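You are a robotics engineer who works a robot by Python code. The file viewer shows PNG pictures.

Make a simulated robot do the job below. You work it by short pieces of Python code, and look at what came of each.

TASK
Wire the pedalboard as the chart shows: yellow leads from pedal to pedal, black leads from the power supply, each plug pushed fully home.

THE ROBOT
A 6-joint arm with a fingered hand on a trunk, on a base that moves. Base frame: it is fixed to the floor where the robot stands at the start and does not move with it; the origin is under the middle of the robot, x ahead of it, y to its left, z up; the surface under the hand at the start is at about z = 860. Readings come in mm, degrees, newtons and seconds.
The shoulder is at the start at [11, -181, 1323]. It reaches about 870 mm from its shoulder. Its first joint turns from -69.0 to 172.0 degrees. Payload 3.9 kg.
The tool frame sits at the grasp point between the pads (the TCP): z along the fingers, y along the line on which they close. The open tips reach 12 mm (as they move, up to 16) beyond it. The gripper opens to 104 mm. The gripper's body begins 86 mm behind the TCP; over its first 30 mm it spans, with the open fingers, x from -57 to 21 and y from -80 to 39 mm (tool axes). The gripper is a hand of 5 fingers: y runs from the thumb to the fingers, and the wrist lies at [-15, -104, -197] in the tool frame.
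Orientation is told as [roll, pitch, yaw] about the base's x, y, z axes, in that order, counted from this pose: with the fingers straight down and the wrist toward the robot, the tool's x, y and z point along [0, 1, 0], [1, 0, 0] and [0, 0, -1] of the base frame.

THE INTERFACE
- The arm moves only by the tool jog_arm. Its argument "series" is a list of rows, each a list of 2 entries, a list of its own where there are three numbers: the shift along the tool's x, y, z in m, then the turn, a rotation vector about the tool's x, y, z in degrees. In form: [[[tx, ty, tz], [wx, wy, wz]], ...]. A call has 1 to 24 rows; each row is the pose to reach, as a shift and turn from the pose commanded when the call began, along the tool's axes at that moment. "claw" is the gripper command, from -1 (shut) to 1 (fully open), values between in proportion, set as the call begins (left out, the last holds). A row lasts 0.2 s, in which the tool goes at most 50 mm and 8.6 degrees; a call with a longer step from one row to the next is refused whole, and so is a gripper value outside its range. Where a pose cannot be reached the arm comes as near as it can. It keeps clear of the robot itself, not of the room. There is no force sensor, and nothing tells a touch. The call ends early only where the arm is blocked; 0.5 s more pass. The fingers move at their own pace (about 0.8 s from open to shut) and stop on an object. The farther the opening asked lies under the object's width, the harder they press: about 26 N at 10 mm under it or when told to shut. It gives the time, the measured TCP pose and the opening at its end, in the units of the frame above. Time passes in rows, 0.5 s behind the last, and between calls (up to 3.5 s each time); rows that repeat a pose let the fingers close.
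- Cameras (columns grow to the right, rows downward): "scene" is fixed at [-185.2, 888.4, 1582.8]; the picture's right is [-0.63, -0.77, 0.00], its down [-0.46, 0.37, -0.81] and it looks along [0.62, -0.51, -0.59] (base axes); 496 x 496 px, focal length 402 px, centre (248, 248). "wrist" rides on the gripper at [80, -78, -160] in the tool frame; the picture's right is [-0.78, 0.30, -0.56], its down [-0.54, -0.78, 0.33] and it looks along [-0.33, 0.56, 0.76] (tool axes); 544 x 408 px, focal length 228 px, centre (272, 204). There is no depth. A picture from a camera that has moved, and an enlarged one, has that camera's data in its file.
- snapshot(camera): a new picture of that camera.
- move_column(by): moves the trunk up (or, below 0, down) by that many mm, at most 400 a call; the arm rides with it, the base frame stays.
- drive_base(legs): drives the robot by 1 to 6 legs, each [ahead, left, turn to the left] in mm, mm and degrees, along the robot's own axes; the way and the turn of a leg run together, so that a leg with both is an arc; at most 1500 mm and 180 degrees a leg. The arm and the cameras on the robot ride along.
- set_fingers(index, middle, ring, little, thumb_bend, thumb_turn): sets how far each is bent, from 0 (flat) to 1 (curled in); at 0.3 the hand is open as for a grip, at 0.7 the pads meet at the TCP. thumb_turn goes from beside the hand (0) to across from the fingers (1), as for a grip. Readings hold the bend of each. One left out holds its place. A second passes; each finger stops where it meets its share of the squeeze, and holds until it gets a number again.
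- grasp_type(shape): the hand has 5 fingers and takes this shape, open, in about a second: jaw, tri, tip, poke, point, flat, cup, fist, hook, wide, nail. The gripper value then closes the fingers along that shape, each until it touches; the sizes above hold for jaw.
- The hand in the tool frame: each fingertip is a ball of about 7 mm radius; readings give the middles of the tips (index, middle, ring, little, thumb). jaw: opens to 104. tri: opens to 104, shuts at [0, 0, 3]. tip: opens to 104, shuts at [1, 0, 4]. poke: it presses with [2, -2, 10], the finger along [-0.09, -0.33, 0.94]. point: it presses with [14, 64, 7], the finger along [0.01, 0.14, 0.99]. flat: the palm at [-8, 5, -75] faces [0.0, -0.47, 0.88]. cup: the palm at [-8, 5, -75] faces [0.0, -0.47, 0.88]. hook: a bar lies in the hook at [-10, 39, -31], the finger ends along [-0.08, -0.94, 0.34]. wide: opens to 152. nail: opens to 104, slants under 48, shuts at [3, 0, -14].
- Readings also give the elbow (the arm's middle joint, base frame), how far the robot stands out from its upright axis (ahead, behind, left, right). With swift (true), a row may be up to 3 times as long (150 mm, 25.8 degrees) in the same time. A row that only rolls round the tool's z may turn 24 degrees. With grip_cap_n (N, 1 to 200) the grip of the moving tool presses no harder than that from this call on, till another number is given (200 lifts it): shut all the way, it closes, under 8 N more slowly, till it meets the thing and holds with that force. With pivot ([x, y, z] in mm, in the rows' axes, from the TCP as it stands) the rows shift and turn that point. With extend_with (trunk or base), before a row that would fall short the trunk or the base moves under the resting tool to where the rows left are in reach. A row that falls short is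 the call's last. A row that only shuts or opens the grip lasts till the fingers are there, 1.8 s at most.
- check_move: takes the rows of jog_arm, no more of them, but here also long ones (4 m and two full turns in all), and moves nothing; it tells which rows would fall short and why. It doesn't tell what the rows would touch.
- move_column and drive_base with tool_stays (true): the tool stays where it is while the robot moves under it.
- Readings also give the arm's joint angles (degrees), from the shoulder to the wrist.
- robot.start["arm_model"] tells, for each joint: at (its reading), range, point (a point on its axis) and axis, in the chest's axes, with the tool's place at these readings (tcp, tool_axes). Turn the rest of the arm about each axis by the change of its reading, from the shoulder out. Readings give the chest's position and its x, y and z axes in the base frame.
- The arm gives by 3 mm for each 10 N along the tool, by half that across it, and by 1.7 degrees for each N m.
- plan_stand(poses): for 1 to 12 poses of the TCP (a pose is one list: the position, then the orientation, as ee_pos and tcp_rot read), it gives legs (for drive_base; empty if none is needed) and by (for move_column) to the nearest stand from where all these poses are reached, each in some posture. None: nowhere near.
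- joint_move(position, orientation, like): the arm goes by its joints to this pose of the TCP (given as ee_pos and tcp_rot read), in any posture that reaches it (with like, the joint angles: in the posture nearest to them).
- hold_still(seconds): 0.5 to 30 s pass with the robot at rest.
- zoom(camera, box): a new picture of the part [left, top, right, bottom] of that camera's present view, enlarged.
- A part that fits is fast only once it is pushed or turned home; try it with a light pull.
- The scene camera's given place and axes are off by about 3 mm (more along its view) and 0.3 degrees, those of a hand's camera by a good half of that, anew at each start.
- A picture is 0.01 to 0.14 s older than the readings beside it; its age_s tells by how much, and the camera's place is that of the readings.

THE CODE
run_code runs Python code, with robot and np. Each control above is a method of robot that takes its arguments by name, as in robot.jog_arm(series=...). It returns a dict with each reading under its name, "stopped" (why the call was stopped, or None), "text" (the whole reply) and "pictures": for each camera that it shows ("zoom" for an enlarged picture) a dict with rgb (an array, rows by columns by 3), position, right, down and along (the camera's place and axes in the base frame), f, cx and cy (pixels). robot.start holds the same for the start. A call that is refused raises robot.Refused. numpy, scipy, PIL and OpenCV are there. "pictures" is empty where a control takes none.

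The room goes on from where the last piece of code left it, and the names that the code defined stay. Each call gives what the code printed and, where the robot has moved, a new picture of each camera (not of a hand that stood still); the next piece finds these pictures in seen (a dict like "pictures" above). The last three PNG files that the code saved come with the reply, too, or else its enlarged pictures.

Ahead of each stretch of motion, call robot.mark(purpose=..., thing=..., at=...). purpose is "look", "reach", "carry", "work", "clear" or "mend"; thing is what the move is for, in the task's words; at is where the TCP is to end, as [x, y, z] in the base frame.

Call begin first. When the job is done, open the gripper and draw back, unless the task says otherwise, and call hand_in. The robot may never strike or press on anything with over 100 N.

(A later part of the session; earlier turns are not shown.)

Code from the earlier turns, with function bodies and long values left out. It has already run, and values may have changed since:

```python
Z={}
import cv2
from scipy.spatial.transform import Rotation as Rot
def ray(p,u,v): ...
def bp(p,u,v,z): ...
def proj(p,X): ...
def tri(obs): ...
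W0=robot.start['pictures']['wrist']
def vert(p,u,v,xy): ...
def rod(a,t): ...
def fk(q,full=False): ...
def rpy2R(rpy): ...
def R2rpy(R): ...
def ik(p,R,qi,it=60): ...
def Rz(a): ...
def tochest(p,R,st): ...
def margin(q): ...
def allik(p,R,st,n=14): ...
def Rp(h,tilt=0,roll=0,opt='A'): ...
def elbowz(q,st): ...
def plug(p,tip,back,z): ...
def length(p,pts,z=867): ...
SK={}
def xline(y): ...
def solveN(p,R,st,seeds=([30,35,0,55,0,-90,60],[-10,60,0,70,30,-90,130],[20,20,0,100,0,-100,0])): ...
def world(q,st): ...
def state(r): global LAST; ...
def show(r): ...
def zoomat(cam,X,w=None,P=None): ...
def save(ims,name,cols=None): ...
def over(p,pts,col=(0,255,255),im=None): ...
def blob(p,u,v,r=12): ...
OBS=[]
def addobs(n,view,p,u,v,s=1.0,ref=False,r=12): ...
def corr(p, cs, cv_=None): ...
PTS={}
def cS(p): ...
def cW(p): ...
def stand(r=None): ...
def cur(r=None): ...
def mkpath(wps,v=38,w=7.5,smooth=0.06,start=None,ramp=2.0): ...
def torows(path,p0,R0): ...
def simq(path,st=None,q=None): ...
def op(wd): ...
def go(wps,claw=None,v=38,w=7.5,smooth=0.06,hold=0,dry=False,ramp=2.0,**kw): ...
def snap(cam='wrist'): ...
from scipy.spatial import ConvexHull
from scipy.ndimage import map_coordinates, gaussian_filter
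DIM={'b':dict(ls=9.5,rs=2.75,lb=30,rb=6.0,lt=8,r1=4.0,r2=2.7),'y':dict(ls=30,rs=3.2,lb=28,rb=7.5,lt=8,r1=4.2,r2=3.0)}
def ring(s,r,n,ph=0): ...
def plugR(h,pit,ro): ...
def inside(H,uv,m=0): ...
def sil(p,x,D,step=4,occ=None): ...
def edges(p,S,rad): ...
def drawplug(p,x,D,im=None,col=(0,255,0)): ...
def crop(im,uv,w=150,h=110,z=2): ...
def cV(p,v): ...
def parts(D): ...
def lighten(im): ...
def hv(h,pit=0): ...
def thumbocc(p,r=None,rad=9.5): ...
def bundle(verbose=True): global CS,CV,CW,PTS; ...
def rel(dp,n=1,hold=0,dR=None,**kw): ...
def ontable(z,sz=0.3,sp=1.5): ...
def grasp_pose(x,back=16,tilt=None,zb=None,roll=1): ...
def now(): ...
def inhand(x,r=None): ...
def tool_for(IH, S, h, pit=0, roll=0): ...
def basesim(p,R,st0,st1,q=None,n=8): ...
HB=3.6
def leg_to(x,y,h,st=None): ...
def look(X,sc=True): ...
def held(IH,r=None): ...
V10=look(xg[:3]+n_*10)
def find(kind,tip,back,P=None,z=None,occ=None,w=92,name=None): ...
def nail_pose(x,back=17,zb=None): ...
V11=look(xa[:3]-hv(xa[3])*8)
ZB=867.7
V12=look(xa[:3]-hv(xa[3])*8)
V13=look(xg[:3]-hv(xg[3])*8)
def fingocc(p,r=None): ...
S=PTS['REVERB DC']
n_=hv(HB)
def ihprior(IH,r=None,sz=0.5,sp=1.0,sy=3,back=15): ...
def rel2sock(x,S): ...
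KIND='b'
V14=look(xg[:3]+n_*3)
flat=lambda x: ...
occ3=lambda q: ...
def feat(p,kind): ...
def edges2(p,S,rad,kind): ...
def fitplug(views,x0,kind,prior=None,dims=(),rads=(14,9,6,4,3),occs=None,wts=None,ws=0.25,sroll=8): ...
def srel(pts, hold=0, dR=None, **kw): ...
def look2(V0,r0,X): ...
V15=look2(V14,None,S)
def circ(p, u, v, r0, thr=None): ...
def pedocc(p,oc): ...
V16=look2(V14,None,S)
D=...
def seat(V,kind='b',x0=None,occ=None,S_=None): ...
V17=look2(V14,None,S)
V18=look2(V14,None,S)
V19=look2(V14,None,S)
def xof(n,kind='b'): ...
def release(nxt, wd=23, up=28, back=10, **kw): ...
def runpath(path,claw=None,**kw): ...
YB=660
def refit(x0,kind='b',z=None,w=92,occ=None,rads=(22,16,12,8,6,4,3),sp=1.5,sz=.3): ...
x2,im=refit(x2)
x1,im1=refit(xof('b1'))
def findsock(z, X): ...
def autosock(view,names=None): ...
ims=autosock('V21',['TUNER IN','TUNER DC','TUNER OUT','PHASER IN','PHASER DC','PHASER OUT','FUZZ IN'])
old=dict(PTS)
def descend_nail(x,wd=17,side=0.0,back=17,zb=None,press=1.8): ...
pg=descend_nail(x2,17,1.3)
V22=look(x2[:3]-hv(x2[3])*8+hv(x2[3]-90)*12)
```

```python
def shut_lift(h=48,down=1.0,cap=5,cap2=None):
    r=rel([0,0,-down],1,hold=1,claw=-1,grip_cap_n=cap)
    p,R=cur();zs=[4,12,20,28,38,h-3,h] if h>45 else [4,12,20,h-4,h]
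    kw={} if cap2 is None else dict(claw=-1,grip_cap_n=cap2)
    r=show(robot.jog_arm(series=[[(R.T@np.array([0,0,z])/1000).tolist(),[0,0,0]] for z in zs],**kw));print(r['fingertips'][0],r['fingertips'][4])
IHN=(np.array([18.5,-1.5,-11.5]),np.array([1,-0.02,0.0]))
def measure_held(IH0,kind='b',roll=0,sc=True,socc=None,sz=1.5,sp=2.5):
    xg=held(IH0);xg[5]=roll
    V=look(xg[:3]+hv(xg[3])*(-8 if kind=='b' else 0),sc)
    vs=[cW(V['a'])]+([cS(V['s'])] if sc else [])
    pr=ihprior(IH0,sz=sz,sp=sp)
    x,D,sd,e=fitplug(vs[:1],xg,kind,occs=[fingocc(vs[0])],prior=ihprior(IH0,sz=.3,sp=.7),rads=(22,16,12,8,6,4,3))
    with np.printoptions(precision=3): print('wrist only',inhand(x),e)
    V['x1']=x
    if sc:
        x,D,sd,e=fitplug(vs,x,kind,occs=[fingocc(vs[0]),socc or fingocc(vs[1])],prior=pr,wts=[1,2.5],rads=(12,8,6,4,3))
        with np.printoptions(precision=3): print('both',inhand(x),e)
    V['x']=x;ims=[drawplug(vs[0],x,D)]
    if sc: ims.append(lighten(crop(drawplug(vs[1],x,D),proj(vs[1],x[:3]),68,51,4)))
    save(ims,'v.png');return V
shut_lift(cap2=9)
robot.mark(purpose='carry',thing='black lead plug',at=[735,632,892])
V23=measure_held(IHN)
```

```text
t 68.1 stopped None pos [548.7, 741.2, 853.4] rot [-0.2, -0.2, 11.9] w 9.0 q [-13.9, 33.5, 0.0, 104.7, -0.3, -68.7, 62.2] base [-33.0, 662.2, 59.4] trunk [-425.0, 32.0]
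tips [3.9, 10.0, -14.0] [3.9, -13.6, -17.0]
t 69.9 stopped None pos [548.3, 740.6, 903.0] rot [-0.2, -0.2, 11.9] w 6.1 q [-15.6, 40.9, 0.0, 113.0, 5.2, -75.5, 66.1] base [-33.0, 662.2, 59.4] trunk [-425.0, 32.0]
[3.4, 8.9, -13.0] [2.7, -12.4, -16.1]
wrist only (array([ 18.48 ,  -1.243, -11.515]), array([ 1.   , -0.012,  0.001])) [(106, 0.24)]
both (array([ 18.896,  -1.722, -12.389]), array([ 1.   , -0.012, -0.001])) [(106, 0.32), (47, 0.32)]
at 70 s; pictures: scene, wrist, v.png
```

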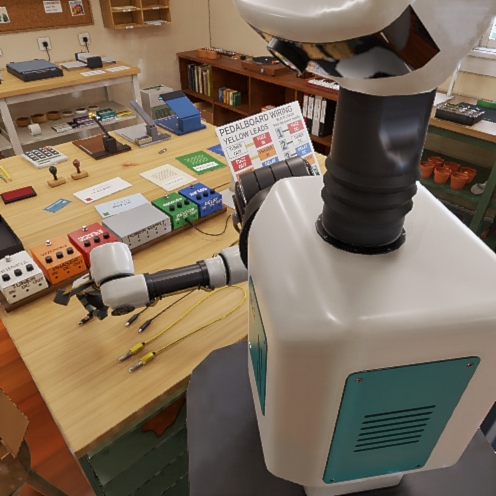

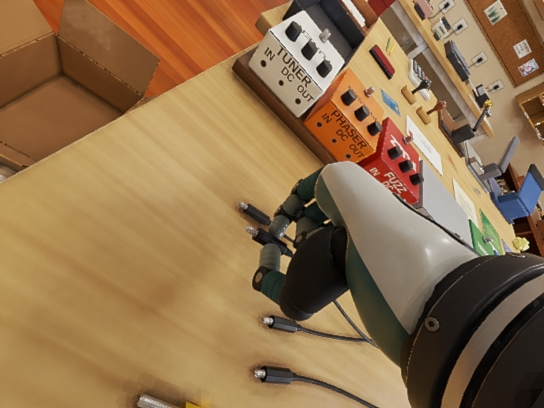

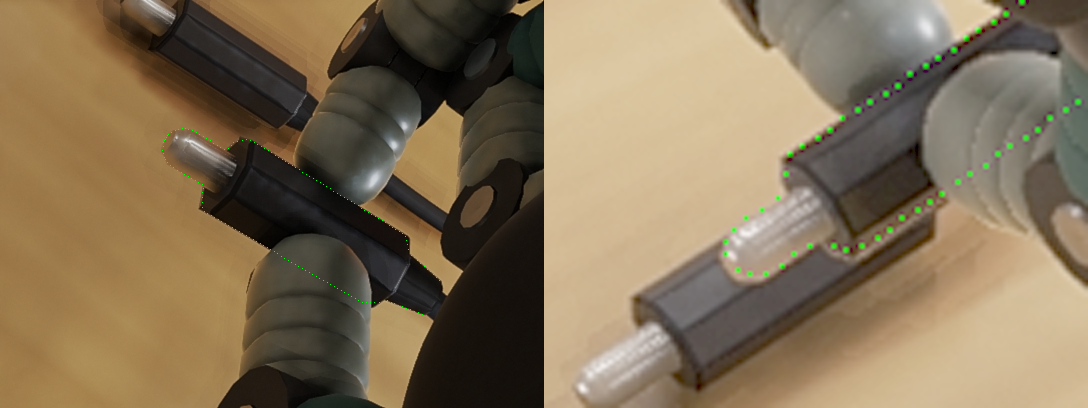

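```python
def avgIH(V):
    a,b=inhand(V['x1'],V['r']),inhand(V['x'],V['r']);d=a[1]+2*b[1]
    return (a[0]+2*b[0])/3,d/np.linalg.norm(d)
def to_socket(name,IH,kind='b',gap=13,roll=25,via=[],cap=11,lat=0,**kw):
    global S,KIND
    S=PTS[name];KIND=kind;ls=DIM[kind]['ls']
    p2,R2=tool_for(IH,S-n_*(ls+gap)+hv(HB+90)*lat+[0,0,.5],HB,0,roll)
    pm,Rm=tool_for(IH,S-n_*(ls+gap+38)+[0,3,9],HB+10,0,roll-2)
    return go(via+[(pm,Rm),(p2,R2)],hold=1,claw=-1,grip_cap_n=cap,w=7,**kw)
def knob(S_,w=None):
    Kx=S_+Rz(HB)@[29.9,0,43];z=cW(zoomat('wrist',Kx,92));u,v=proj(z,Kx);dep=(Kx-z['position'])@z['along']
    m=(gaussian_filter(z['rgb'].max(2).astype(float)-z['rgb'].min(2),1.2)<22)&(z['rgb'].max(2)<125)
    n,lab=cv2.connectedComponents(m.astype(np.uint8));L=lab[int(v),int(u)]
    ys,xs=np.nonzero(lab==L);c=np.array([xs.mean()+.5,ys.mean()+.5])
    X=bp(z,c[0],c[1],Kx[2]-3);d=Rz(HB).T@(X-Kx);print('knob offset (along,left)',np.round(d[:2],2),'area mm2',round(len(xs)*(dep/z['f'])**2))
    im=z['rgb'].copy();im[lab==L]=im[lab==L]//2+[0,60,60];return d,im
def check_pre(IH,kind='b',roll=25,useknob=True,socc=None,sc=True):
    xg=held(IH);xg[5]=roll*.4
    V=look(xg[:3]+n_*(3 if kind=='b' else 6),sc)
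    w=cW(V['a']);oc=fingocc(w)
    x,D,sd,e=fitplug([w],xg,kind,occs=[oc],prior=ihprior(IH,sz=.15,sp=.4),rads=(20,14,10,6,4,3),sroll=15)
    with np.printoptions(precision=3): print('in hand',inhand(x),e)
    V['t'],V['sh']=rel2sock(x,S);V['x']=x
    ims=[over(w,[S+[0,0,29.6]],im=drawplug(w,x,D))]
    if sc: s=cS(V['s']);ims.append(lighten(crop(over(s,[PTS[k] for k in SK],im=drawplug(s,x,D)),proj(s,x[:3]-n_*12),68,51,4)))
    if useknob: V['k'],im=knob(S);ims.append(cv2.resize(im,None,fx=.5,fy=.5))
    save(ims,'v.png');return V
IH=avgIH(V23)
r=to_socket('FUZZ DC',IH)
V24=check_pre(IH)
```

```text
t 74.7 stopped None pos [711.0, 634.1, 890.1] rot [-0.5, 24.7, -86.9] w 5.5 q [21.0, 49.3, 0.0, 56.7, 34.7, -94.5, 121.2] base [-33.0, 662.2, 59.4] trunk [-425.0, 32.0]
tips [3.7, 10.0, -13.1] [2.8, -11.8, -14.7]
in hand (array([ 19.958,  -1.318, -12.103]), array([ 0.999, -0.045,  0.   ])) [(119, 0.4)]
tip rel socket (along,left,up) [-11.7   1.6  -0.5] shoulder [-21.3   1.3  -0.6] dh 2.1 pitch 0.6
knob offset (along,left) [ 0.8 -1.3] area mm2 206
at 75 s; pictures: scene, wrist, v.png
```

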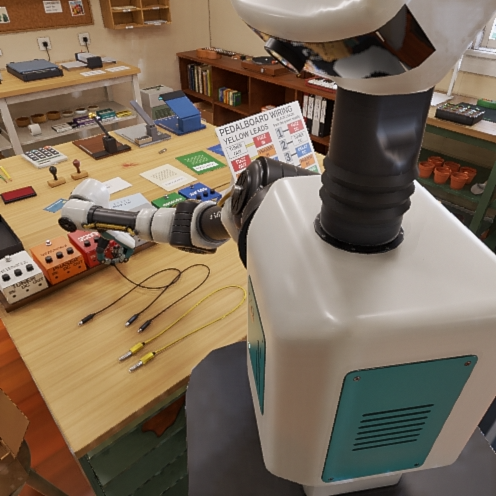

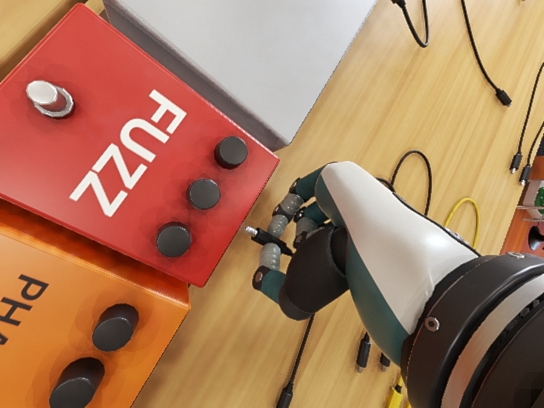

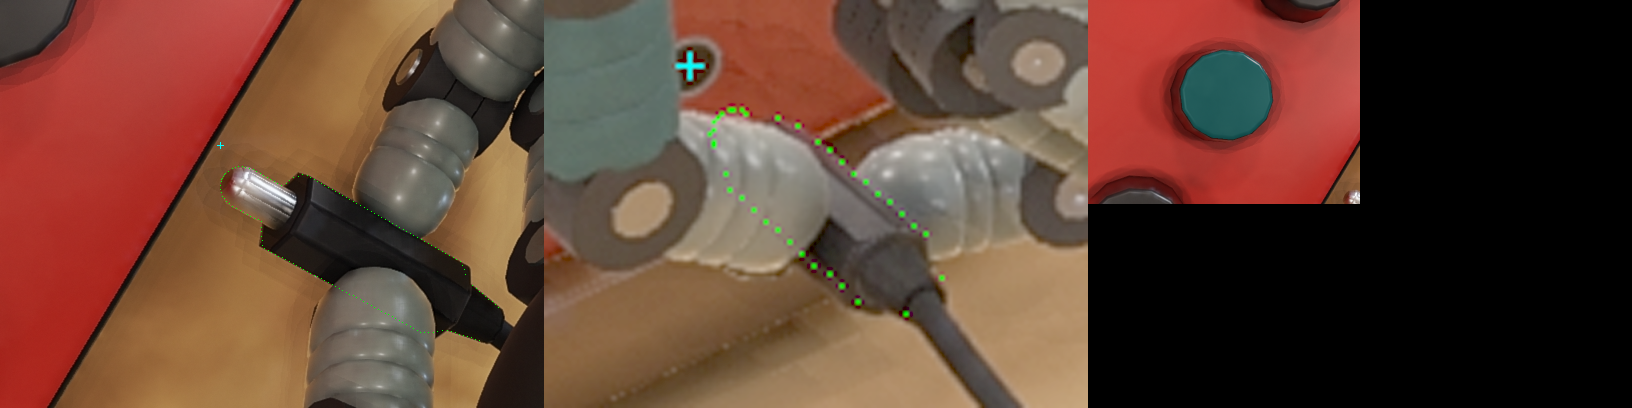

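```python
def feed(V,inside=4,ref=None,dz=0.0,kind='b'):
    ref=V.get('k',np.zeros(3)) if ref is None else ref
    x=V['x'];dh=-(x[3]-HB);dp=x[4];tip=x[:3]+hv(x[3],x[4])*DIM[kind]['ls'];Rq=Rz(HB)
    dR=np.array([0,dp,dh]);arm=Rq.T@(tip-cur()[0]);t=V['t']+np.cross(np.radians(dR),arm)
    a=ref[0]-t[0];l=ref[1]-t[1];u=-t[2]+dz
    steps=[a*.2,a*.45,a*.68,a*.86,a+.3]+list(np.linspace(a+.3,a+inside,max(2,int(inside/2.2)+1))[1:])
    pts=[(s,l*min(1,(i+1)/2),u*min(1,(i+1)/2)) for i,s in enumerate(steps)]
    return srel(pts,hold=1,dR=dR)
def check_in(V0,IH,adv,kind='b',useknob=True):
    V=look2(V0,None,S);w=cW(V['a']);s=cS(V['s'])
    IH1=inhand(V0['x'],V0['r']);xg=held(IH1);xg[5]=V0['x'][5]
    x,D,sd,e=fitplug([w],xg,kind,occs=[pedocc(w,fingocc(w))],prior=ihprior(IH1,sz=.15,sp=.4),rads=(16,12,8,6,4,3),sroll=5)
    with np.printoptions(precision=3): print('shift in hand',inhand(x)[0]-inhand(x)[1]*20-(IH1[0]-IH1[1]*20),'dir',inhand(x)[1]-IH1[1],e)
    V['t'],V['sh']=rel2sock(x,S);V['x']=x
    ims=[drawplug(w,x,D),lighten(crop(over(s,[PTS[k] for k in SK],im=drawplug(s,x,D)),proj(s,x[:3]-n_*12),68,51,4))]
    if useknob: V['k'],im=knob(S)
    save(ims,'v.png');return V
robot.mark(purpose='work',thing='black plug into FUZZ DC',at=[733,632,891])
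r=feed(V24,4,dz=.5)
V25=check_in(V24,IH,0)
```

```text
asked [16.5 -1.9  1.3] moved [16.3 -2.7  1.1] turn [ 0.1  0.7 -2.3] w 5.4 [3.7, 10.0, -13.1] [2.8, -11.8, -14.7] None
shift in hand [-2.836  0.13  -0.002] dir [-0.002 -0.031  0.   ] [(40, 0.35)]
tip rel socket (along,left,up) [ 1.7 -1.4  0.6] shoulder [-7.9 -1.7  0.5] dh 1.5 pitch 0.7
knob offset (along,left) [-0.3 -1.4] area mm2 196
at 77 s; pictures: scene, wrist, v.png
```

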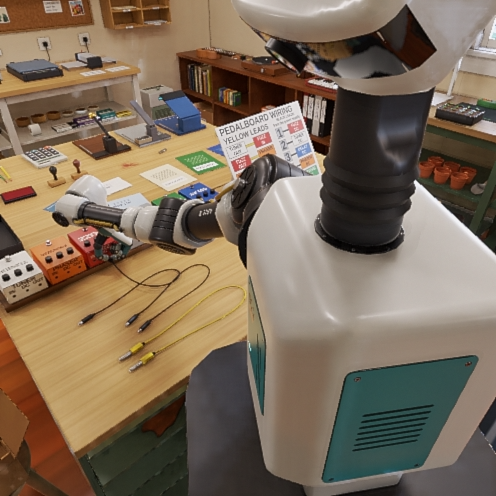

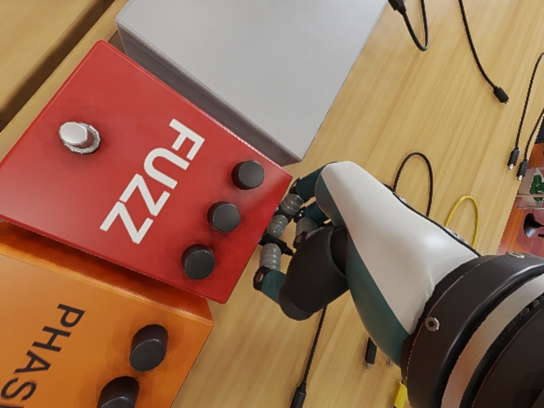

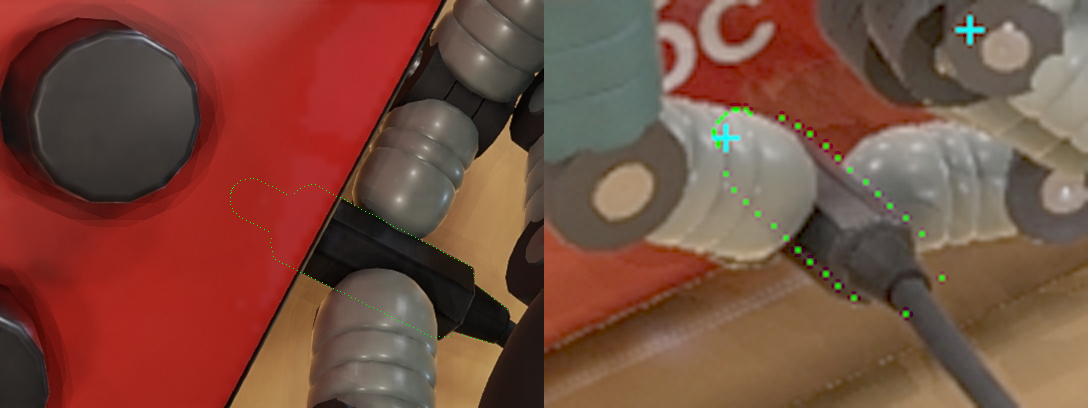

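```python
def camR(p):
    Rc=np.array([p['right'],p['down'],p['along']]).T;u,_,v=np.linalg.svd(Rc);return u@v
p,R=cur(robot.start);RCT=R.T@camR(W0);CT=R.T@(W0['position']-p);print(CT)
def toolof(P):
    R=camR(P)@RCT.T;return P['position']-R@CT,R
with np.printoptions(precision=2):
  for n,V in dict(V10=V10,V11=V11,V12=V12,V13=V13,V14=V14,V15=V15,V16=V16,V17=V17,V18=V18,V19=V19,V22=V22,V23=V23,V24=V24,V25=V25).items():
    p,R=cur(V['r']);a,Ra=toolof(V['full']);b,Rb=toolof(V['a']);print(n,a-p,np.degrees(Rot.from_matrix(Ra@R.T).as_rotvec()),b-a,V['r']['pictures']['wrist']['position']-V['full']['position'])
print(toolof(snap())[0],cur()[0])
```

```text
[  80.7  -77.4 -159.9]
Traceback (most recent call last):
  File "code62", line 9, in <module>
    p,R=cur(V['r']);a,Ra=toolof(V['full']);b,Rb=toolof(V['a']);print(n,a-p,np.degrees(Rot.from_matrix(Ra@R.T).as_rotvec()),b-a,V['r']['pictures']['wrist']['position']-V['full']['position'])
                                                                                                                               ~~~~~~~~~~~~~~~~~~^^^^^^^^^
KeyError: 'wrist'
at 77 s; pictures: none, as the robot has not moved
```

```python
with np.printoptions(precision=2):
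  for n,V in dict(V10=V10,V11=V11,V12=V12,V13=V13,V14=V14,V15=V15,V16=V16,V17=V17,V18=V18,V19=V19,V22=V22,V23=V23,V24=V24,V25=V25).items():
    p,R=cur(V['r']);a,Ra=toolof(V['full']);b,Rb=toolof(V['a']);print(n,a-p,np.degrees(Rot.from_matrix(Ra@R.T).as_rotvec()),b-a,R.T@(V['full']['position']-p))
print(toolof(snap())[0],cur()[0])
```

```text
V10 [-2.23 -0.56  0.84] [-0.12  0.04  0.14] [0. 0. 0.] [  78.68  -77.27 -161.21]
V11 [ 0.26 -0.83  0.71] [-0.02  0.07  0.14] [0. 0. 0.] [  79.73  -77.14 -160.67]
V12 [ 0.96 -1.73  1.19] [-0.03  0.    0.06] [0. 0. 0.] [  78.94  -76.52 -161.04]
V13 [-0.22 -2.01  0.93] [0.06 0.03 0.05] [0. 0. 0.] [  78.43  -77.61 -160.94]
V14 [-0.37 -1.83  0.34] [-0.04 -0.02  0.11] [0. 0. 0.] [  80.19  -76.2  -160.86]
V15 [-0.01  0.01 -0.59] [-0.04 -0.07  0.22] [0. 0. 0.] [  80.46  -77.63 -159.25]
V16 [0.52 0.12 2.09] [-0.   -0.08  0.09] [0. 0. 0.] [  80.9   -78.57 -161.8 ]
V17 [0.16 0.15 0.27] [ 0.03 -0.03  0.13] [0. 0. 0.] [  80.75  -77.78 -160.07]
V18 [ 1.17 -0.2   0.02] [-0.06 -0.04  0.12] [0. 0. 0.] [  81.73  -77.6  -159.91]
V19 [0.36 0.68 1.52] [0.06 0.03 0.05] [0. 0. 0.] [  81.11  -78.55 -161.01]
V22 [-0.17  0.05  0.84] [0.05 0.   0.11] [0. 0. 0.] [  80.46  -77.76 -160.8 ]
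V23 [ 0.1  -0.38  0.17] [-0.01 -0.06  0.17] [0. 0. 0.] [  80.13  -77.79 -159.95]
V24 [ 0.58 -0.74  1.2 ] [ 0.03 -0.23  0.12] [0. 0. 0.] [  80.48  -77.47 -161.55]
V25 [-0.59 -0.87  1.15] [0.   0.05 0.17] [0. 0. 0.] [  80.2   -77.3  -161.12]
[726.8 631.5 892.3] [727.4 632.4 891.2]
at 77 s; pictures: none, as the robot has not moved
```

```python
Vs=[V10,V11,V12,V13,V14,V15,V16,V17,V18,V19,V22,V23,V24,V25]
CT=np.mean([cur(V['r'])[1].T@(V['full']['position']-cur(V['r'])[0]) for V in Vs],0)
RCT=Rot.from_matrix([cur(V['r'])[1].T@camR(V['full']) for V in Vs]).mean().as_matrix();print(CT)
def snap(cam='wrist'):
    global LAST
    P=robot.snapshot(camera=cam)['pictures'][cam];seen[cam]=P
    if cam=='wrist':
        p,R=toolof(P);LAST=dict(LAST);LAST['ee_read']=LAST.get('ee_read',LAST['ee_pos']);LAST['ee_pos']=p.tolist();LAST['tcp_rot']=R2rpy(R).tolist()
    return P
def look(X,sc=True):
    V=dict(full=snap());V['S']=snap('scene');V['r']=LAST
    V['a']=zoomat('wrist',X,92)
    if sc: V['s']=zoomat('scene',X,83)
    return V
def look2(V0,r0,X):
    V=dict(full=snap());V['S']=snap('scene');V['r']=LAST
    z=V0['a'];P=seen['wrist'];k=z['f']/P['f'];l=int(round(P['cx']-z['cx']/k));t=int(round(P['cy']-z['cy']/k))
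    V['a']=robot.zoom(camera='wrist',box=[l,t,l+92,t+69])['pictures']['zoom'];V['s']=zoomat('scene',X,83);return V
for V in (V24,V25):
    p,R=toolof(V['full']);V['r']=dict(V['r'],ee_pos=p.tolist(),tcp_rot=R2rpy(R).tolist());print(inhand(V['x'],V['r']))
def home(V,over_=3.0,ref=None,dz=0,kind='b'):
    ref=V.get('k',np.zeros(3)) if ref is None else ref
    x=V['x'];c=Rz(HB).T@(x[:3]-hv(x[3],x[4])*16-S)
    a=ref[0]-V['sh'][0]+over_;l=ref[1]-c[1];u=-c[2]+dz;n=int(np.ceil(a/(2.3 if kind=='b' else 4)))
    return srel([(a*(i+1)/n,l*min(1,(i+1)/2),u*min(1,(i+1)/2)) for i in range(n)],hold=1)
def seat(V,kind='b',x0=None,occ=None,S_=None,top=29.6):
    w=cW(V['a']);S_=S if S_ is None else S_
    x,D,sd,e=fitplug([w],np.r_[S_,HB,0,10] if x0 is None else x0,kind,occs=[pedocc(w,occ or fingocc(w,V['r']))],prior=lambda x:[(x[2]-S_[2])/.2,x[4]/.5],rads=(20,16,12,8,6,4,3))
    Rq=Rz(HB);pts=np.array([S_+Rq@[0,t,top] for t in np.linspace(-14,14,15)]);uv=proj(w,pts);uv2=proj(w,pts-Rq@[1,0,0]);d=uv2-uv
    ts=np.arange(-3,3,.05);P=uv[:,None]+ts[None,:,None]*d[:,None]-.5;g=gaussian_filter(w['rgb'].astype(float),(.8,.8,0))
    v=np.stack([map_coordinates(g[...,k],[P[...,1],P[...,0]],order=1,mode='nearest') for k in range(3)],-1).sum(-1)
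    te=np.median(ts[v.argmin(1)])
    s=Rq.T@(x[:3]-S_);print('shoulder',np.round(s,2),'dh',round(x[3]-HB,1),'edge at',round(-te,2),'shoulder-edge',round(s[0]+te,2),e,'in hand',inhand(x,V['r'])[0])
    return x,drawplug(w,x,D)
r=home(V25,2.8,dz=.3)
V26=look2(V24,None,S);x,im1=seat(V26,x0=np.r_[S+[0,-1.3,0],HB,0,10])
save([V25['a'],im1,lighten(crop(V26['s']['rgb'],(255,265),68,51,4))],'v.png',3)
```

```text
[  80.2  -77.5 -160.7]
(array([ 19.1,  -1.4, -11.5]), array([ 1., -0.,  0.]))
(array([ 17.3,  -2. , -11.6]), array([ 1. , -0.1, -0. ]))
asked [10.4  0.7 -0. ] moved [8.6 0.5 0.5] turn [ 0.   0.1 -0.1] w 5.7 [3.2, 8.7, -13.3] [1.9, -11.6, -14.7] None
shoulder [ 1.2 -0.9  0. ] dh -0.9 edge at 2.05 shoulder-edge -0.8 [(32, 0.16)] in hand [ 16.3  -1.7 -12.2]
at 78 s; pictures: scene, wrist, v.png
```

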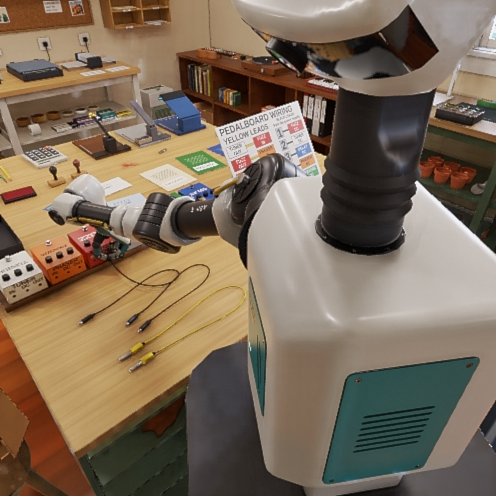

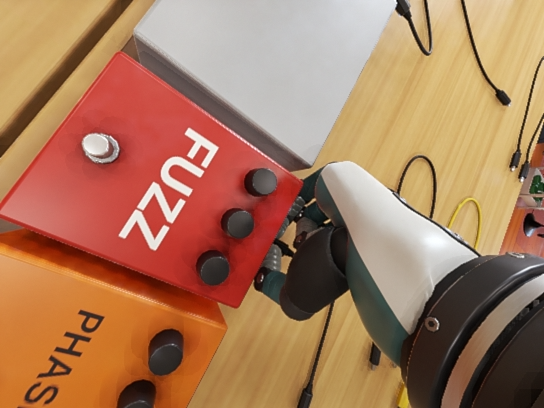

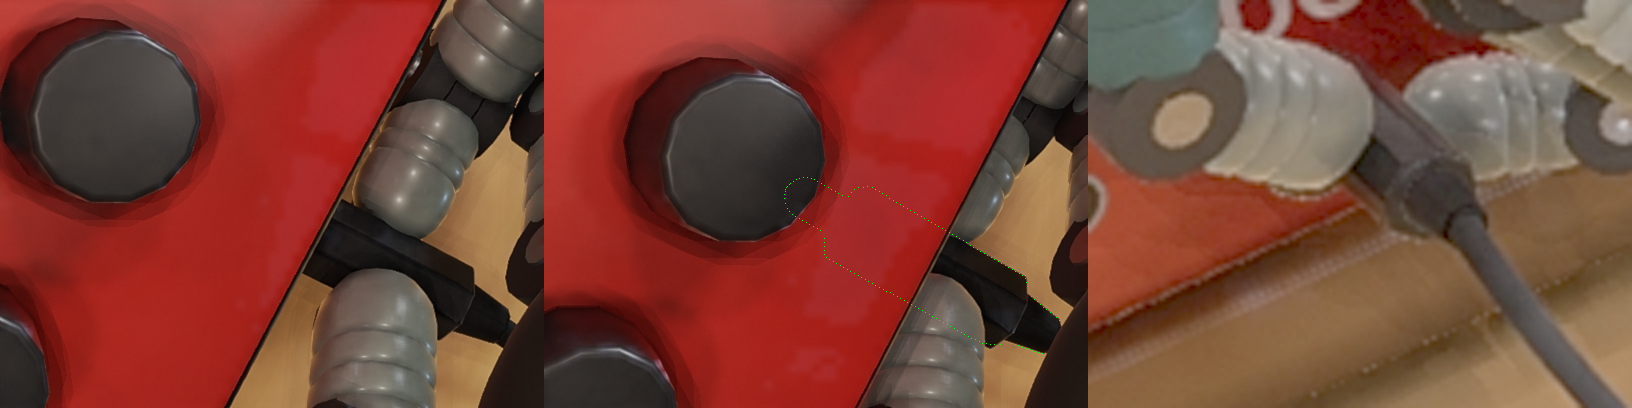

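```python
r=srel([(1.2,0,0),(2.2,0,0)],hold=1)
V27=look2(V24,None,S);x,im1=seat(V27,x0=x)
def pull(V0,x,dist=9,kind='b',cap=2,**kw):
    r=srel([(-dist*s,0,0) for s in (.18,.36,.54,.7,.86,1)],claw=-1,grip_cap_n=cap)
    V=look2(V0,None,S);x,im=seat(V,kind,x0=x,**kw);return V,x,im
V28,x,im2=pull(V24,x)
save([im1,im2,lighten(crop(V28['s']['rgb'],(255,265),68,51,4))],'v.png',3)
```

```text
asked [2.2 0.  0. ] moved [ 0.9 -2.  -0.1] turn [-0.1  0.   0. ] w 5.8 [3.2, 8.7, -13.3] [0.6, -11.9, -14.7] None
shoulder [ 0.7 -2.   0. ] dh -1.0 edge at 1.4 shoulder-edge -0.68 [(34, 0.21)] in hand [ 13.5  -1.5 -11.5]
asked [-9  0  0] moved [-7.3  1.6  0.4] turn [ 0.1 -0.1  0.1] w 6.2 [4.0, 10.4, -13.2] [3.5, -13.6, -14.7] None
shoulder [-0.7 -1.2 -0. ] dh -3.4 edge at -0.6 shoulder-edge -0.09 [(41, 0.26)] in hand [ 19.8  -1.3 -10.4]
at 80 s; pictures: scene, wrist, v.png
```

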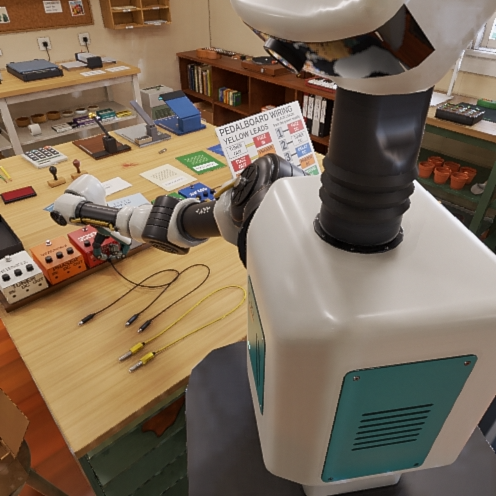

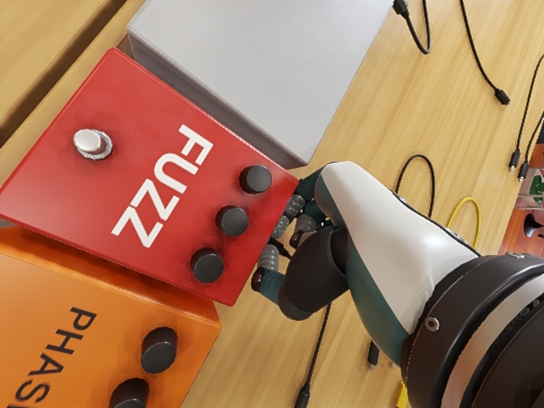

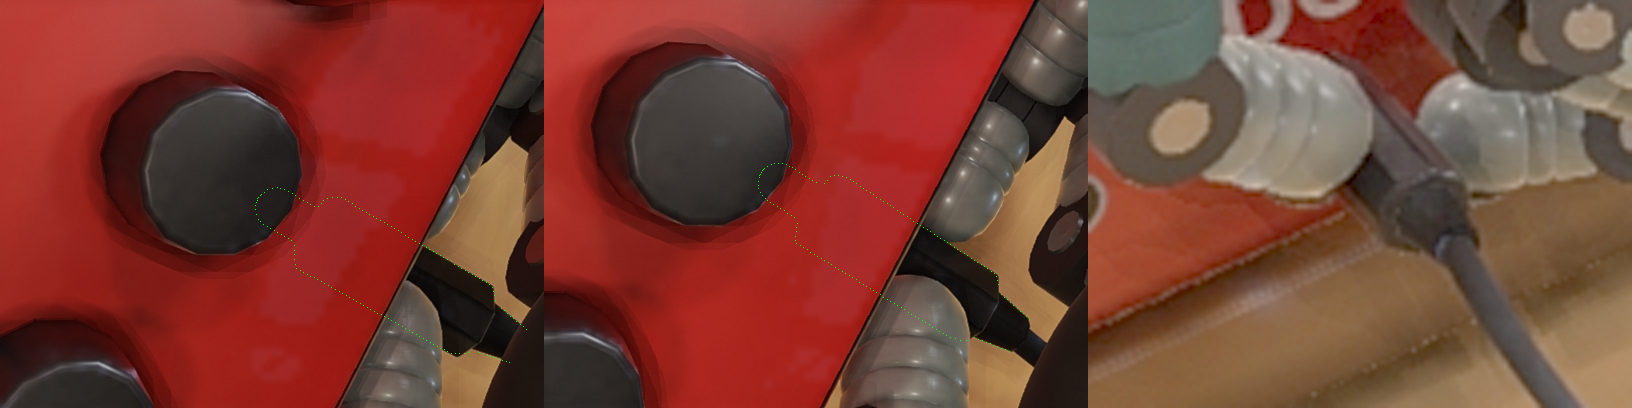

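```python
z=zoomat('scene',x1[:3],83,seen['scene']);s=cS(z)
x1n,D,sd,e=fitplug([s],xof('b1'),'b',prior=ontable(ZB),rads=(24,16,10,6,4,3));print(x1n,xof('b1'),e)
x1n[:3]+=[1.5,-1,0]*np.array([1,1,0])*0
pg,Rg=nail_pose(x1n)
robot.mark(purpose='clear',thing='black plug in FUZZ DC',at=(pg+[0,0,40]).tolist())
p,R=cur()
r=release([(p+[-50,20,50],Rp(28,0,14)),(pg+[0,0,40],Rg)],wd=22)
robot.mark(purpose='reach',thing='black lead plug',at=pg.tolist())
snap();x1,im=refit(x1n)
def gapcheck(name,kind='b',refs=None,w=92):
    S_=PTS[name];z=zoomat('wrist',S_-n_*12,w);zc=cW(z)
    d=[]
    for n in refs or []:
        zz=zoomat('wrist',PTS[n],92);o=findsock(zz,PTS[n])
        if o is None: continue
        oo,dd=ray(cW(zz),o[0],o[1]);t=((PTS[n]-oo)@n_)/(dd@n_);d.append(oo+t*dd-PTS[n])
    print('refs',[Rz(HB).T@k for k in d]);St=S_+(np.mean(d,0) if d else 0)
    def pr(x):
        t=Rz(HB).T@(x[:3]+hv(x[3],x[4])*2-St);return [t[1]/.15,t[2]/.15]
    x,D,sd,e=fitplug([zc],np.r_[St,HB,0,0],kind,prior=pr,rads=(12,8,6,4,3),ws=0,sroll=20,occs=[lambda q:inside(ConvexHull(proj(zc,St+parts(DIM[kind])[0]@Rz(HB).T)),q[None],0)[0] and 0])
    print(name,'shoulder',np.round(Rz(HB).T@(x[:3]-St),2),'dh',round(x[3]-HB,1),'pitch',round(x[4],1),e)
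    return lighten(crop(drawplug(zc,x,D),proj(zc,S_-n_*14),136,102,2))
im2=gapcheck('FUZZ DC','b',['FUZZ IN'])
save([im,im2],'v.png')
```

```text
[585.8 768.8 867.7 101.3   0.   13.4] [583.2 768.7 867.7 102.2   0.    0. ] [(110, 0.54)]
t 85.6 stopped None pos [589.8, 750.4, 894.1] rot [0.1, 0.1, 11.2] w 21.5 q [-8.9, 40.7, 0.0, 104.0, 7.9, -72.2, 61.9] base [-33.0, 662.2, 59.4] trunk [-425.0, 32.0]
plug [586.8 768.1 867.7 101.4  -0.8   8.4] moved [ 1.  -0.6  0.   0.1] [(136, 0.11)]
refs [array([ -0. ,  -4.2, -11.5])]
numpy/_core/fromnumeric.py:3860: RuntimeWarning: Mean of empty slice.
  return _methods._mean(a, axis=axis, dtype=dtype,
numpy/_core/_methods.py:144: RuntimeWarning: invalid value encountered in scalar divide
  ret = ret.dtype.type(ret / rcount)
FUZZ DC shoulder [0. 0. 0.] dh 0.0 pitch 0.0 [(0, nan)]
at 86 s; pictures: scene, wrist, v.png
```

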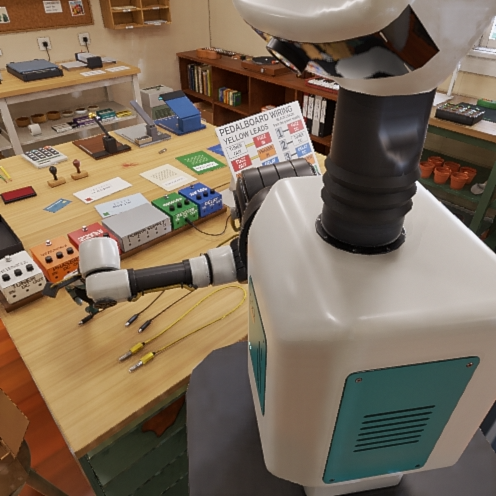

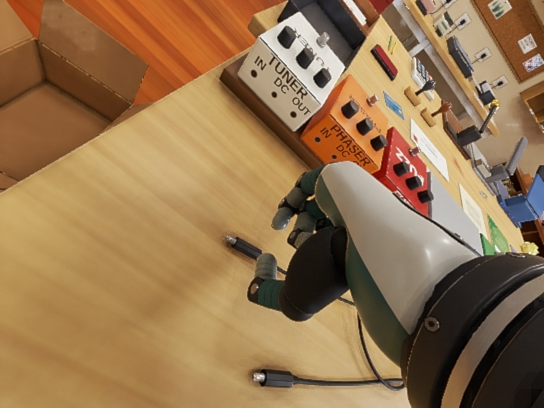

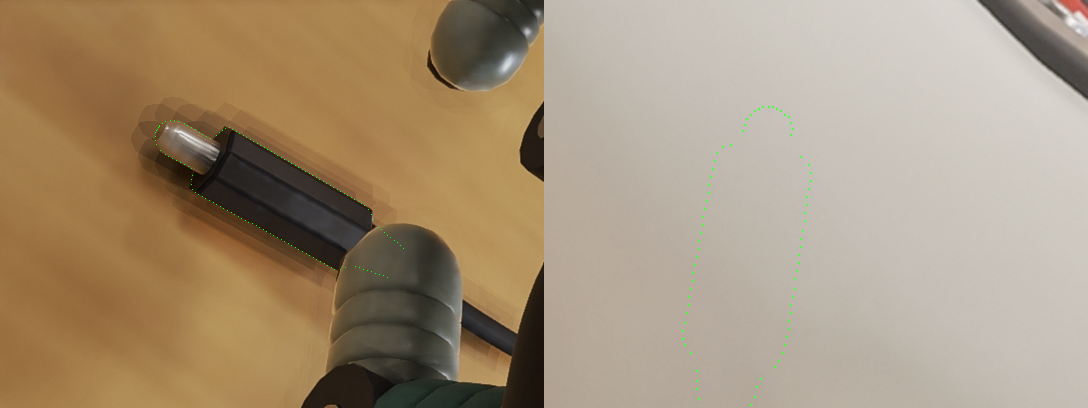

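```python
pg=descend_nail(x1,20,0.5,back=18,press=2.2)
shut_lift(down=.3,cap2=9)
robot.mark(purpose='carry',thing='black lead plug',at=[740,554,892])
V29=measure_held((np.array([19.5,-1.5,-11.7]),IHN[1]))
```

```text
t 87.1 stopped None pos [590.4, 748.7, 854.1] rot [-0.2, 0.0, 11.2] w 20.8 q [-7.6, 35.0, 0.0, 97.0, 3.1, -66.6, 59.3] base [-33.0, 662.2, 59.4] trunk [-425.0, 32.0]
tips [3.1, 17.6, -13.4] [2.5, -19.1, -15.3]
err [ 0.6 -0.2 -1.5]
t 88.5 stopped None pos [590.5, 748.6, 854.3] rot [-0.2, -0.1, 11.2] w 6.7 q [-7.6, 35.1, 0.0, 97.1, 3.1, -66.6, 59.3] base [-33.0, 662.2, 59.4] trunk [-425.0, 32.0]
tips [4.1, 9.1, -14.3] [3.4, -12.9, -15.0]
t 90.3 stopped None pos [589.8, 749.6, 901.3] rot [-0.1, -0.1, 11.2] w 4.5 q [-9.1, 41.5, 0.0, 105.0, 8.2, -73.2, 62.3] base [-33.0, 662.2, 59.4] trunk [-425.0, 32.0]
[5.9, 7.6, -13.4] [3.4, -12.9, -15.0]
wrist only (array([ 19.493,  -3.567, -11.701]), array([ 0.995, -0.095,  0.002])) [(104, 0.37)]
both (array([ 20.059,  -4.024, -12.596]), array([ 0.995, -0.097, -0.001])) [(106, 0.68), (43, 0.82)]
at 90 s; pictures: scene, wrist, v.png
```

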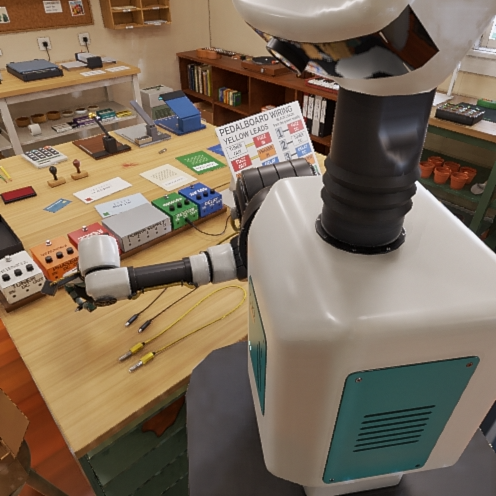

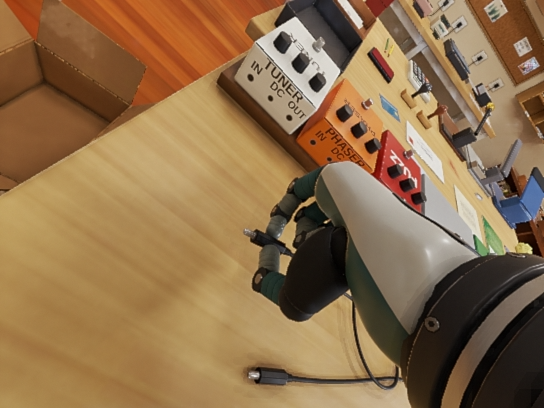

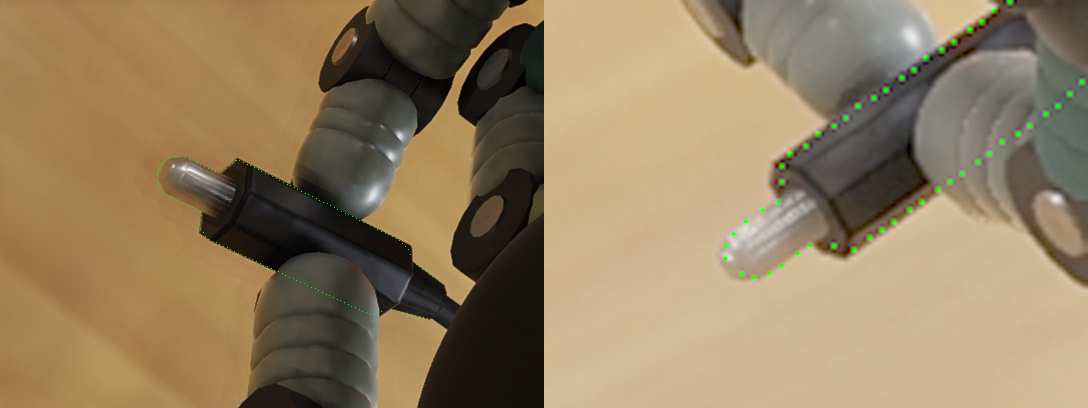

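```python
IH=avgIH(V29)
S=PTS['1']
via=[tool_for(IH,(655,640,948),50,0,12),tool_for(IH,S-n_*72+[0,2,32],HB+18,0,22)]
r=to_socket('1',IH,via=via,lat=-1.2,cap=10)
V30=check_pre(IH,useknob=False)
k,im=knob(PTS['FUZZ DC']);save([im],'v1.png')
```

```text
[[-10.5  43.5   0.  105.6   9.7 -73.7  65.1   0. ]
 [-10.8  45.4   0.  105.6  11.3 -76.1  69.9   0. ]
 [-11.2  48.    0.  105.3  13.9 -79.   76.3   0. ]
 [-11.7  50.9   0.  104.9  17.1 -81.7  82.6   0. ]
 [-12.3  54.    0.  104.3  21.  -83.9  88.8   0. ]
 [-12.9  57.3   0.  103.5  25.4 -85.7  94.9   0. ]
 [-13.7  60.7   0.  102.5  30.4 -87.  100.9   0. ]
 [-14.6  64.2   0.  101.1  35.8 -87.7 106.6   0. ]
 [-16.1  68.    0.   99.5  41.8 -87.4 112.2   0. ]
 [-19.4  73.1   0.   97.7  49.1 -84.6 118.3   0. ]
 [-28.8  83.4   0.   96.   60.9 -75.  126.5   0. ]
 [-27.   81.8   0.   92.5  64.2 -76.  127.3   6.1]
 [-28.4  82.8   0.   89.3  69.4 -73.7 129.5  11.6]
 [-33.5  87.3   0.   84.8  78.  -68.  131.    1.8]
 [-17.7  74.4   0.   78.6  67.7 -80.1 128.7   0. ]
 [ -3.4  65.2   0.   68.7  58.2 -87.5 125.6   0. ]
 [  7.7  59.8   0.   58.4  50.8 -90.3 122.4   0. ]
 [ 11.7  58.2   0.   54.3  48.1 -90.6 121.1   0. ]
 [ 11.7  58.2   0.   54.3  48.1 -90.6 121.1   0. ]]
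Traceback (most recent call last):
  File "code68", line 5, in <module>
    r=to_socket('1',IH,via=via,lat=-1.2,cap=10)
  File "code60", line 10, in to_socket
    return go(via+[(pm,Rm),(p2,R2)],hold=1,claw=-1,grip_cap_n=cap,w=7,**kw)
  File "code19", line 7, in go
    if not dry: raise Exception('ik')
                ^^^^^^^^^^^^^^^^^^^^^
Exception: ik
at 90 s; pictures: none, as the robot has not moved
```

```python
r=show(robot.drive_base(legs=[leg_to(xline(578)+4,578,59)]))
via=[tool_for(IH,(650,610,945),52,0,10),tool_for(IH,S-n_*70+[0,2,30],HB+18,0,21)]
r=to_socket('1',IH,via=via,lat=-1.2,cap=10)
V30=check_pre(IH,useknob=False)
k,im=knob(PTS['FUZZ DC']);save([im],'v1.png')
```

```text
t 92.2 stopped None pos [598.3, 659.1, 901.9] rot [-0.1, -0.2, 10.9] w 4.5 q [-9.2, 41.6, 0.0, 105.1, 8.3, -73.2, 62.4] base [-25.6, 579.2, 59.1] trunk [-425.0, 32.0]
t 97.2 stopped None pos [713.8, 552.4, 889.9] rot [-2.6, 24.7, -92.4] w 4.4 q [24.2, 47.8, 0.0, 54.3, 33.6, -97.2, 123.9] base [-25.6, 579.3, 59.1] trunk [-425.0, 32.0]
tips [5.9, 7.6, -13.4] [4.1, -12.1, -14.2]
in hand (array([ 20.78 ,  -2.63 , -12.299]), array([ 1.   ,  0.012, -0.   ])) [(106, 0.29)]
tip rel socket (along,left,up) [-12.6  -4.2  -1.5] shoulder [-22.1  -3.3  -1. ] dh -5.4 pitch -2.7
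knob offset (along,left) [1.5 0.1] area mm2 280
at 97 s; pictures: scene, wrist, v.png, v1.png
```

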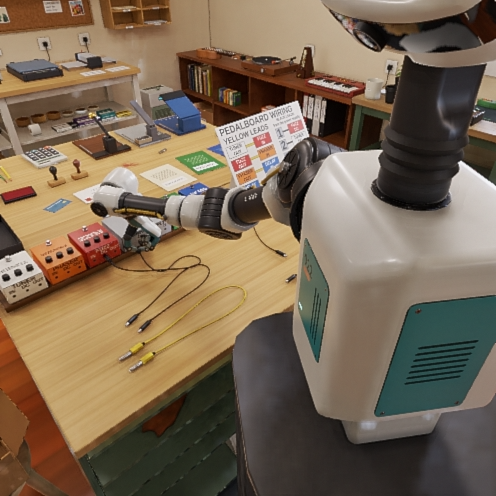

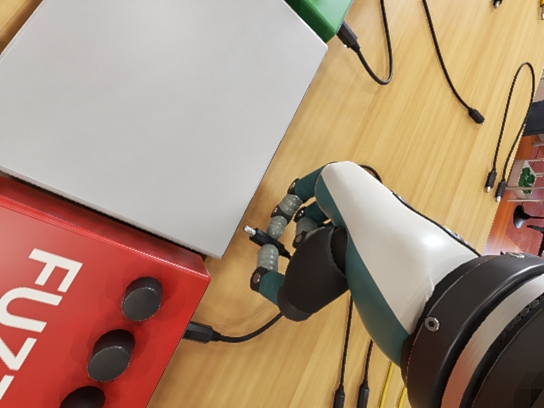

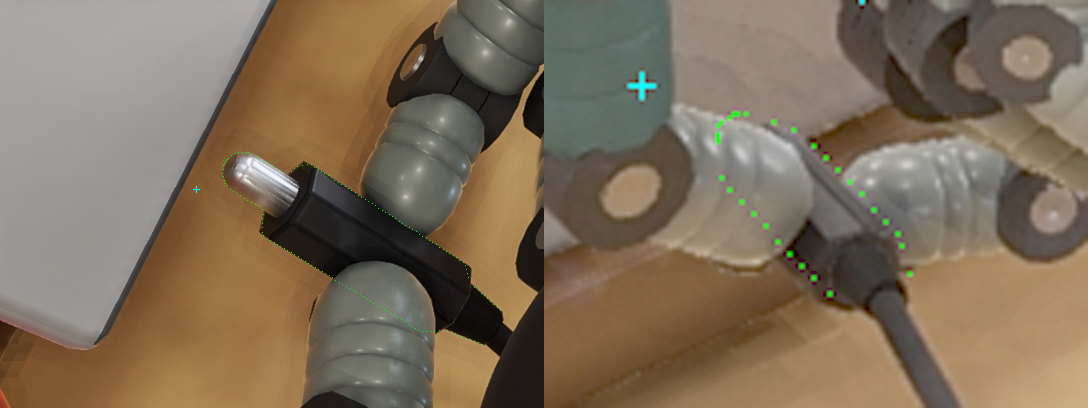

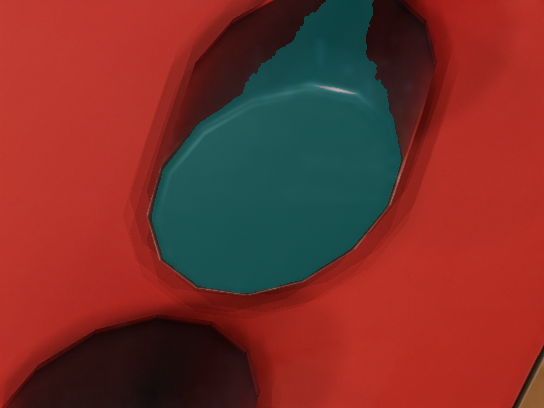

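```python
zr=zoomat('wrist',(326,45),92);zl=zoomat('wrist',(222,255),92)
print(tri([(cW(V30['a']),97,347),(cS(Z['s2']),279,196)]))
save([zl,zr],'v.png')
```

```text
(array([758.9, 572.3, 933.5]), array([0.4, 0.4]))
at 97 s; pictures: v.png
```

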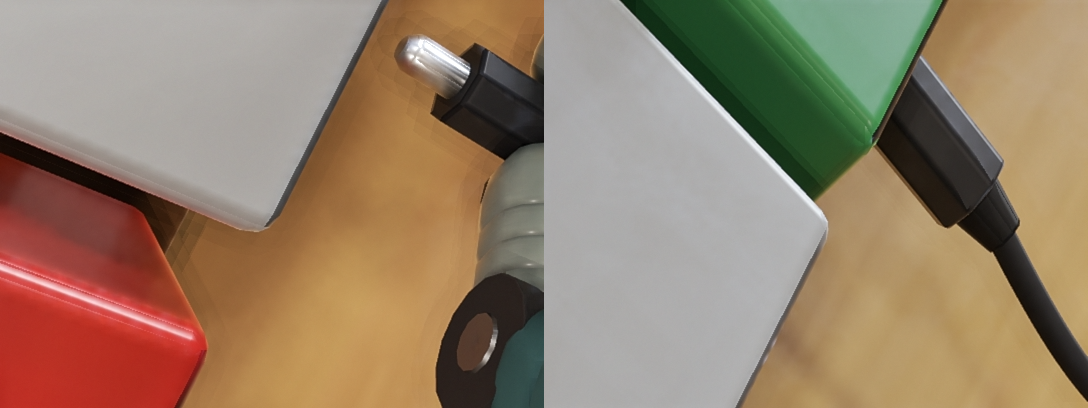

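```python
for z_,pts in ((zl,[(0,133),(120,181),(240,228)]),(zr,[(85,0),(180,105),(276,210)])):
    print([np.round(Rz(HB).T@(bp(cW(z_),u,v,931)-S),1) for u,v in pts])
print([np.round(Rz(HB).T@(bp(cW(zl),u,v,930)-S),1) for u,v in [(388,0),(283,205)]])
```

```text
[array([29.4, 19.8, 28.9]), array([17.3, 19.7, 28.9]), array([ 4.4, 19.6, 28.9])]
[array([  34.3, -145.2,   28.9]), array([  19.6, -144.7,   28.9]), array([   3.6, -144.1,   28.9])]
[array([ 1. , -7.6, 27.9]), array([ 1.1, 16. , 27.9])]
at 97 s; pictures: none, as the robot has not moved
```

```python
robot.mark(purpose='work',thing='black plug into supply socket 1',at=[738,554,891])
r=feed(V30,4,ref=[1.0,-.6],dz=.4)
V31=check_in(V30,IH,0,useknob=False)
```

```text
asked [17.6  0.7  0.4] moved [16.3  2.2  1.4] turn [-0.  -2.7  5. ] w 4.4 [5.9, 7.6, -13.4] [4.1, -12.1, -14.2] None
shift in hand [-0.991 -0.163 -0.001] dir [-0.001  0.033 -0.   ] [(35, 0.23)]
tip rel socket (along,left,up) [2.5 0.1 1.7] shoulder [-7.1  0.5  1.8] dh -2.2 pitch -0.9
at 99 s; pictures: scene, wrist, v.png
```

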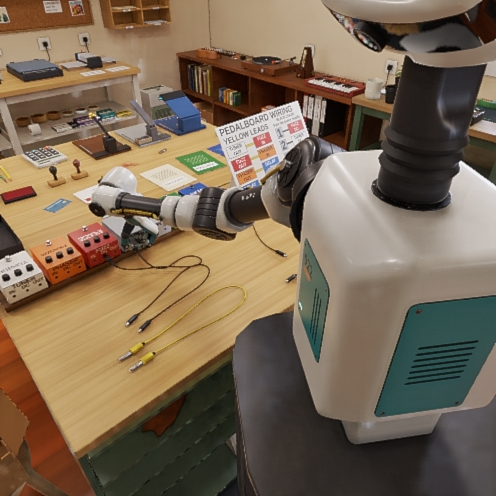

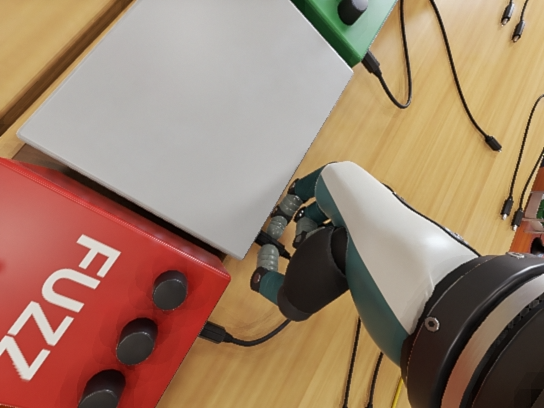

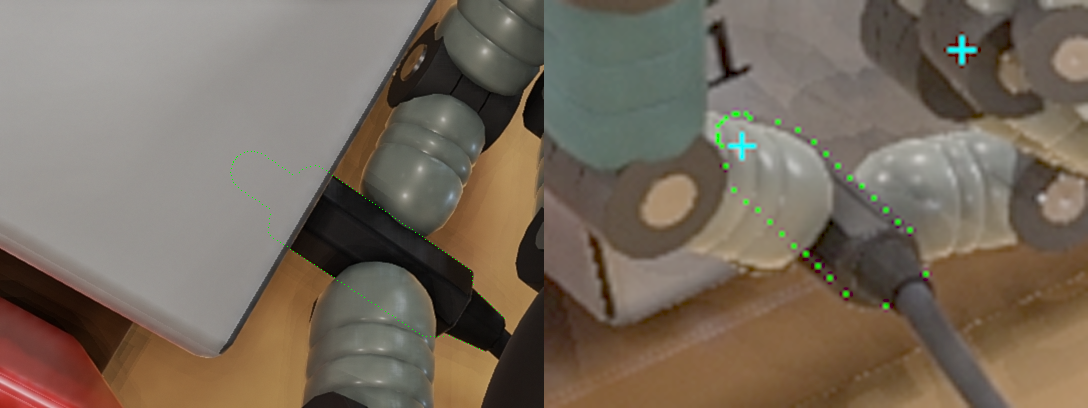

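```python
r=home(V31,3.3,ref=[1,-.6],dz=.8)
V32=look2(V30,None,S);x,im1=seat(V32,x0=np.r_[S+[0,-.6,0],HB,0,10])
V33,x,im2=pull(V30,x)
save([im1,im2,lighten(crop(V33['s']['rgb'],(255,265),68,51,4))],'v.png',3)
```

```text
asked [11.4 -1.7 -1.3] moved [11.  -2.8 -3.1] turn [0.  0.  0.1] w 4.4 [5.0, 7.1, -13.3] [2.1, -12.7, -14.8] None
shoulder [0.2 1.1 0. ] dh 1.3 edge at 0.4 shoulder-edge -0.15 [(35, 0.15)] in hand [ 17.2  -3.  -12.2]
asked [-9  0  0] moved [-5.6 -2.5  0.8] turn [ 0.1 -0.2 -0. ] w 4.5 [3.4, 7.6, -13.7] [4.0, -14.0, -15.4] None
shoulder [ 0.7 -0.7 -0. ] dh -0.5 edge at 0.0 shoulder-edge 0.68 [(27, 0.27)] in hand [ 23.8  -3.8 -12.8]
at 102 s; pictures: scene, wrist, v.png
```

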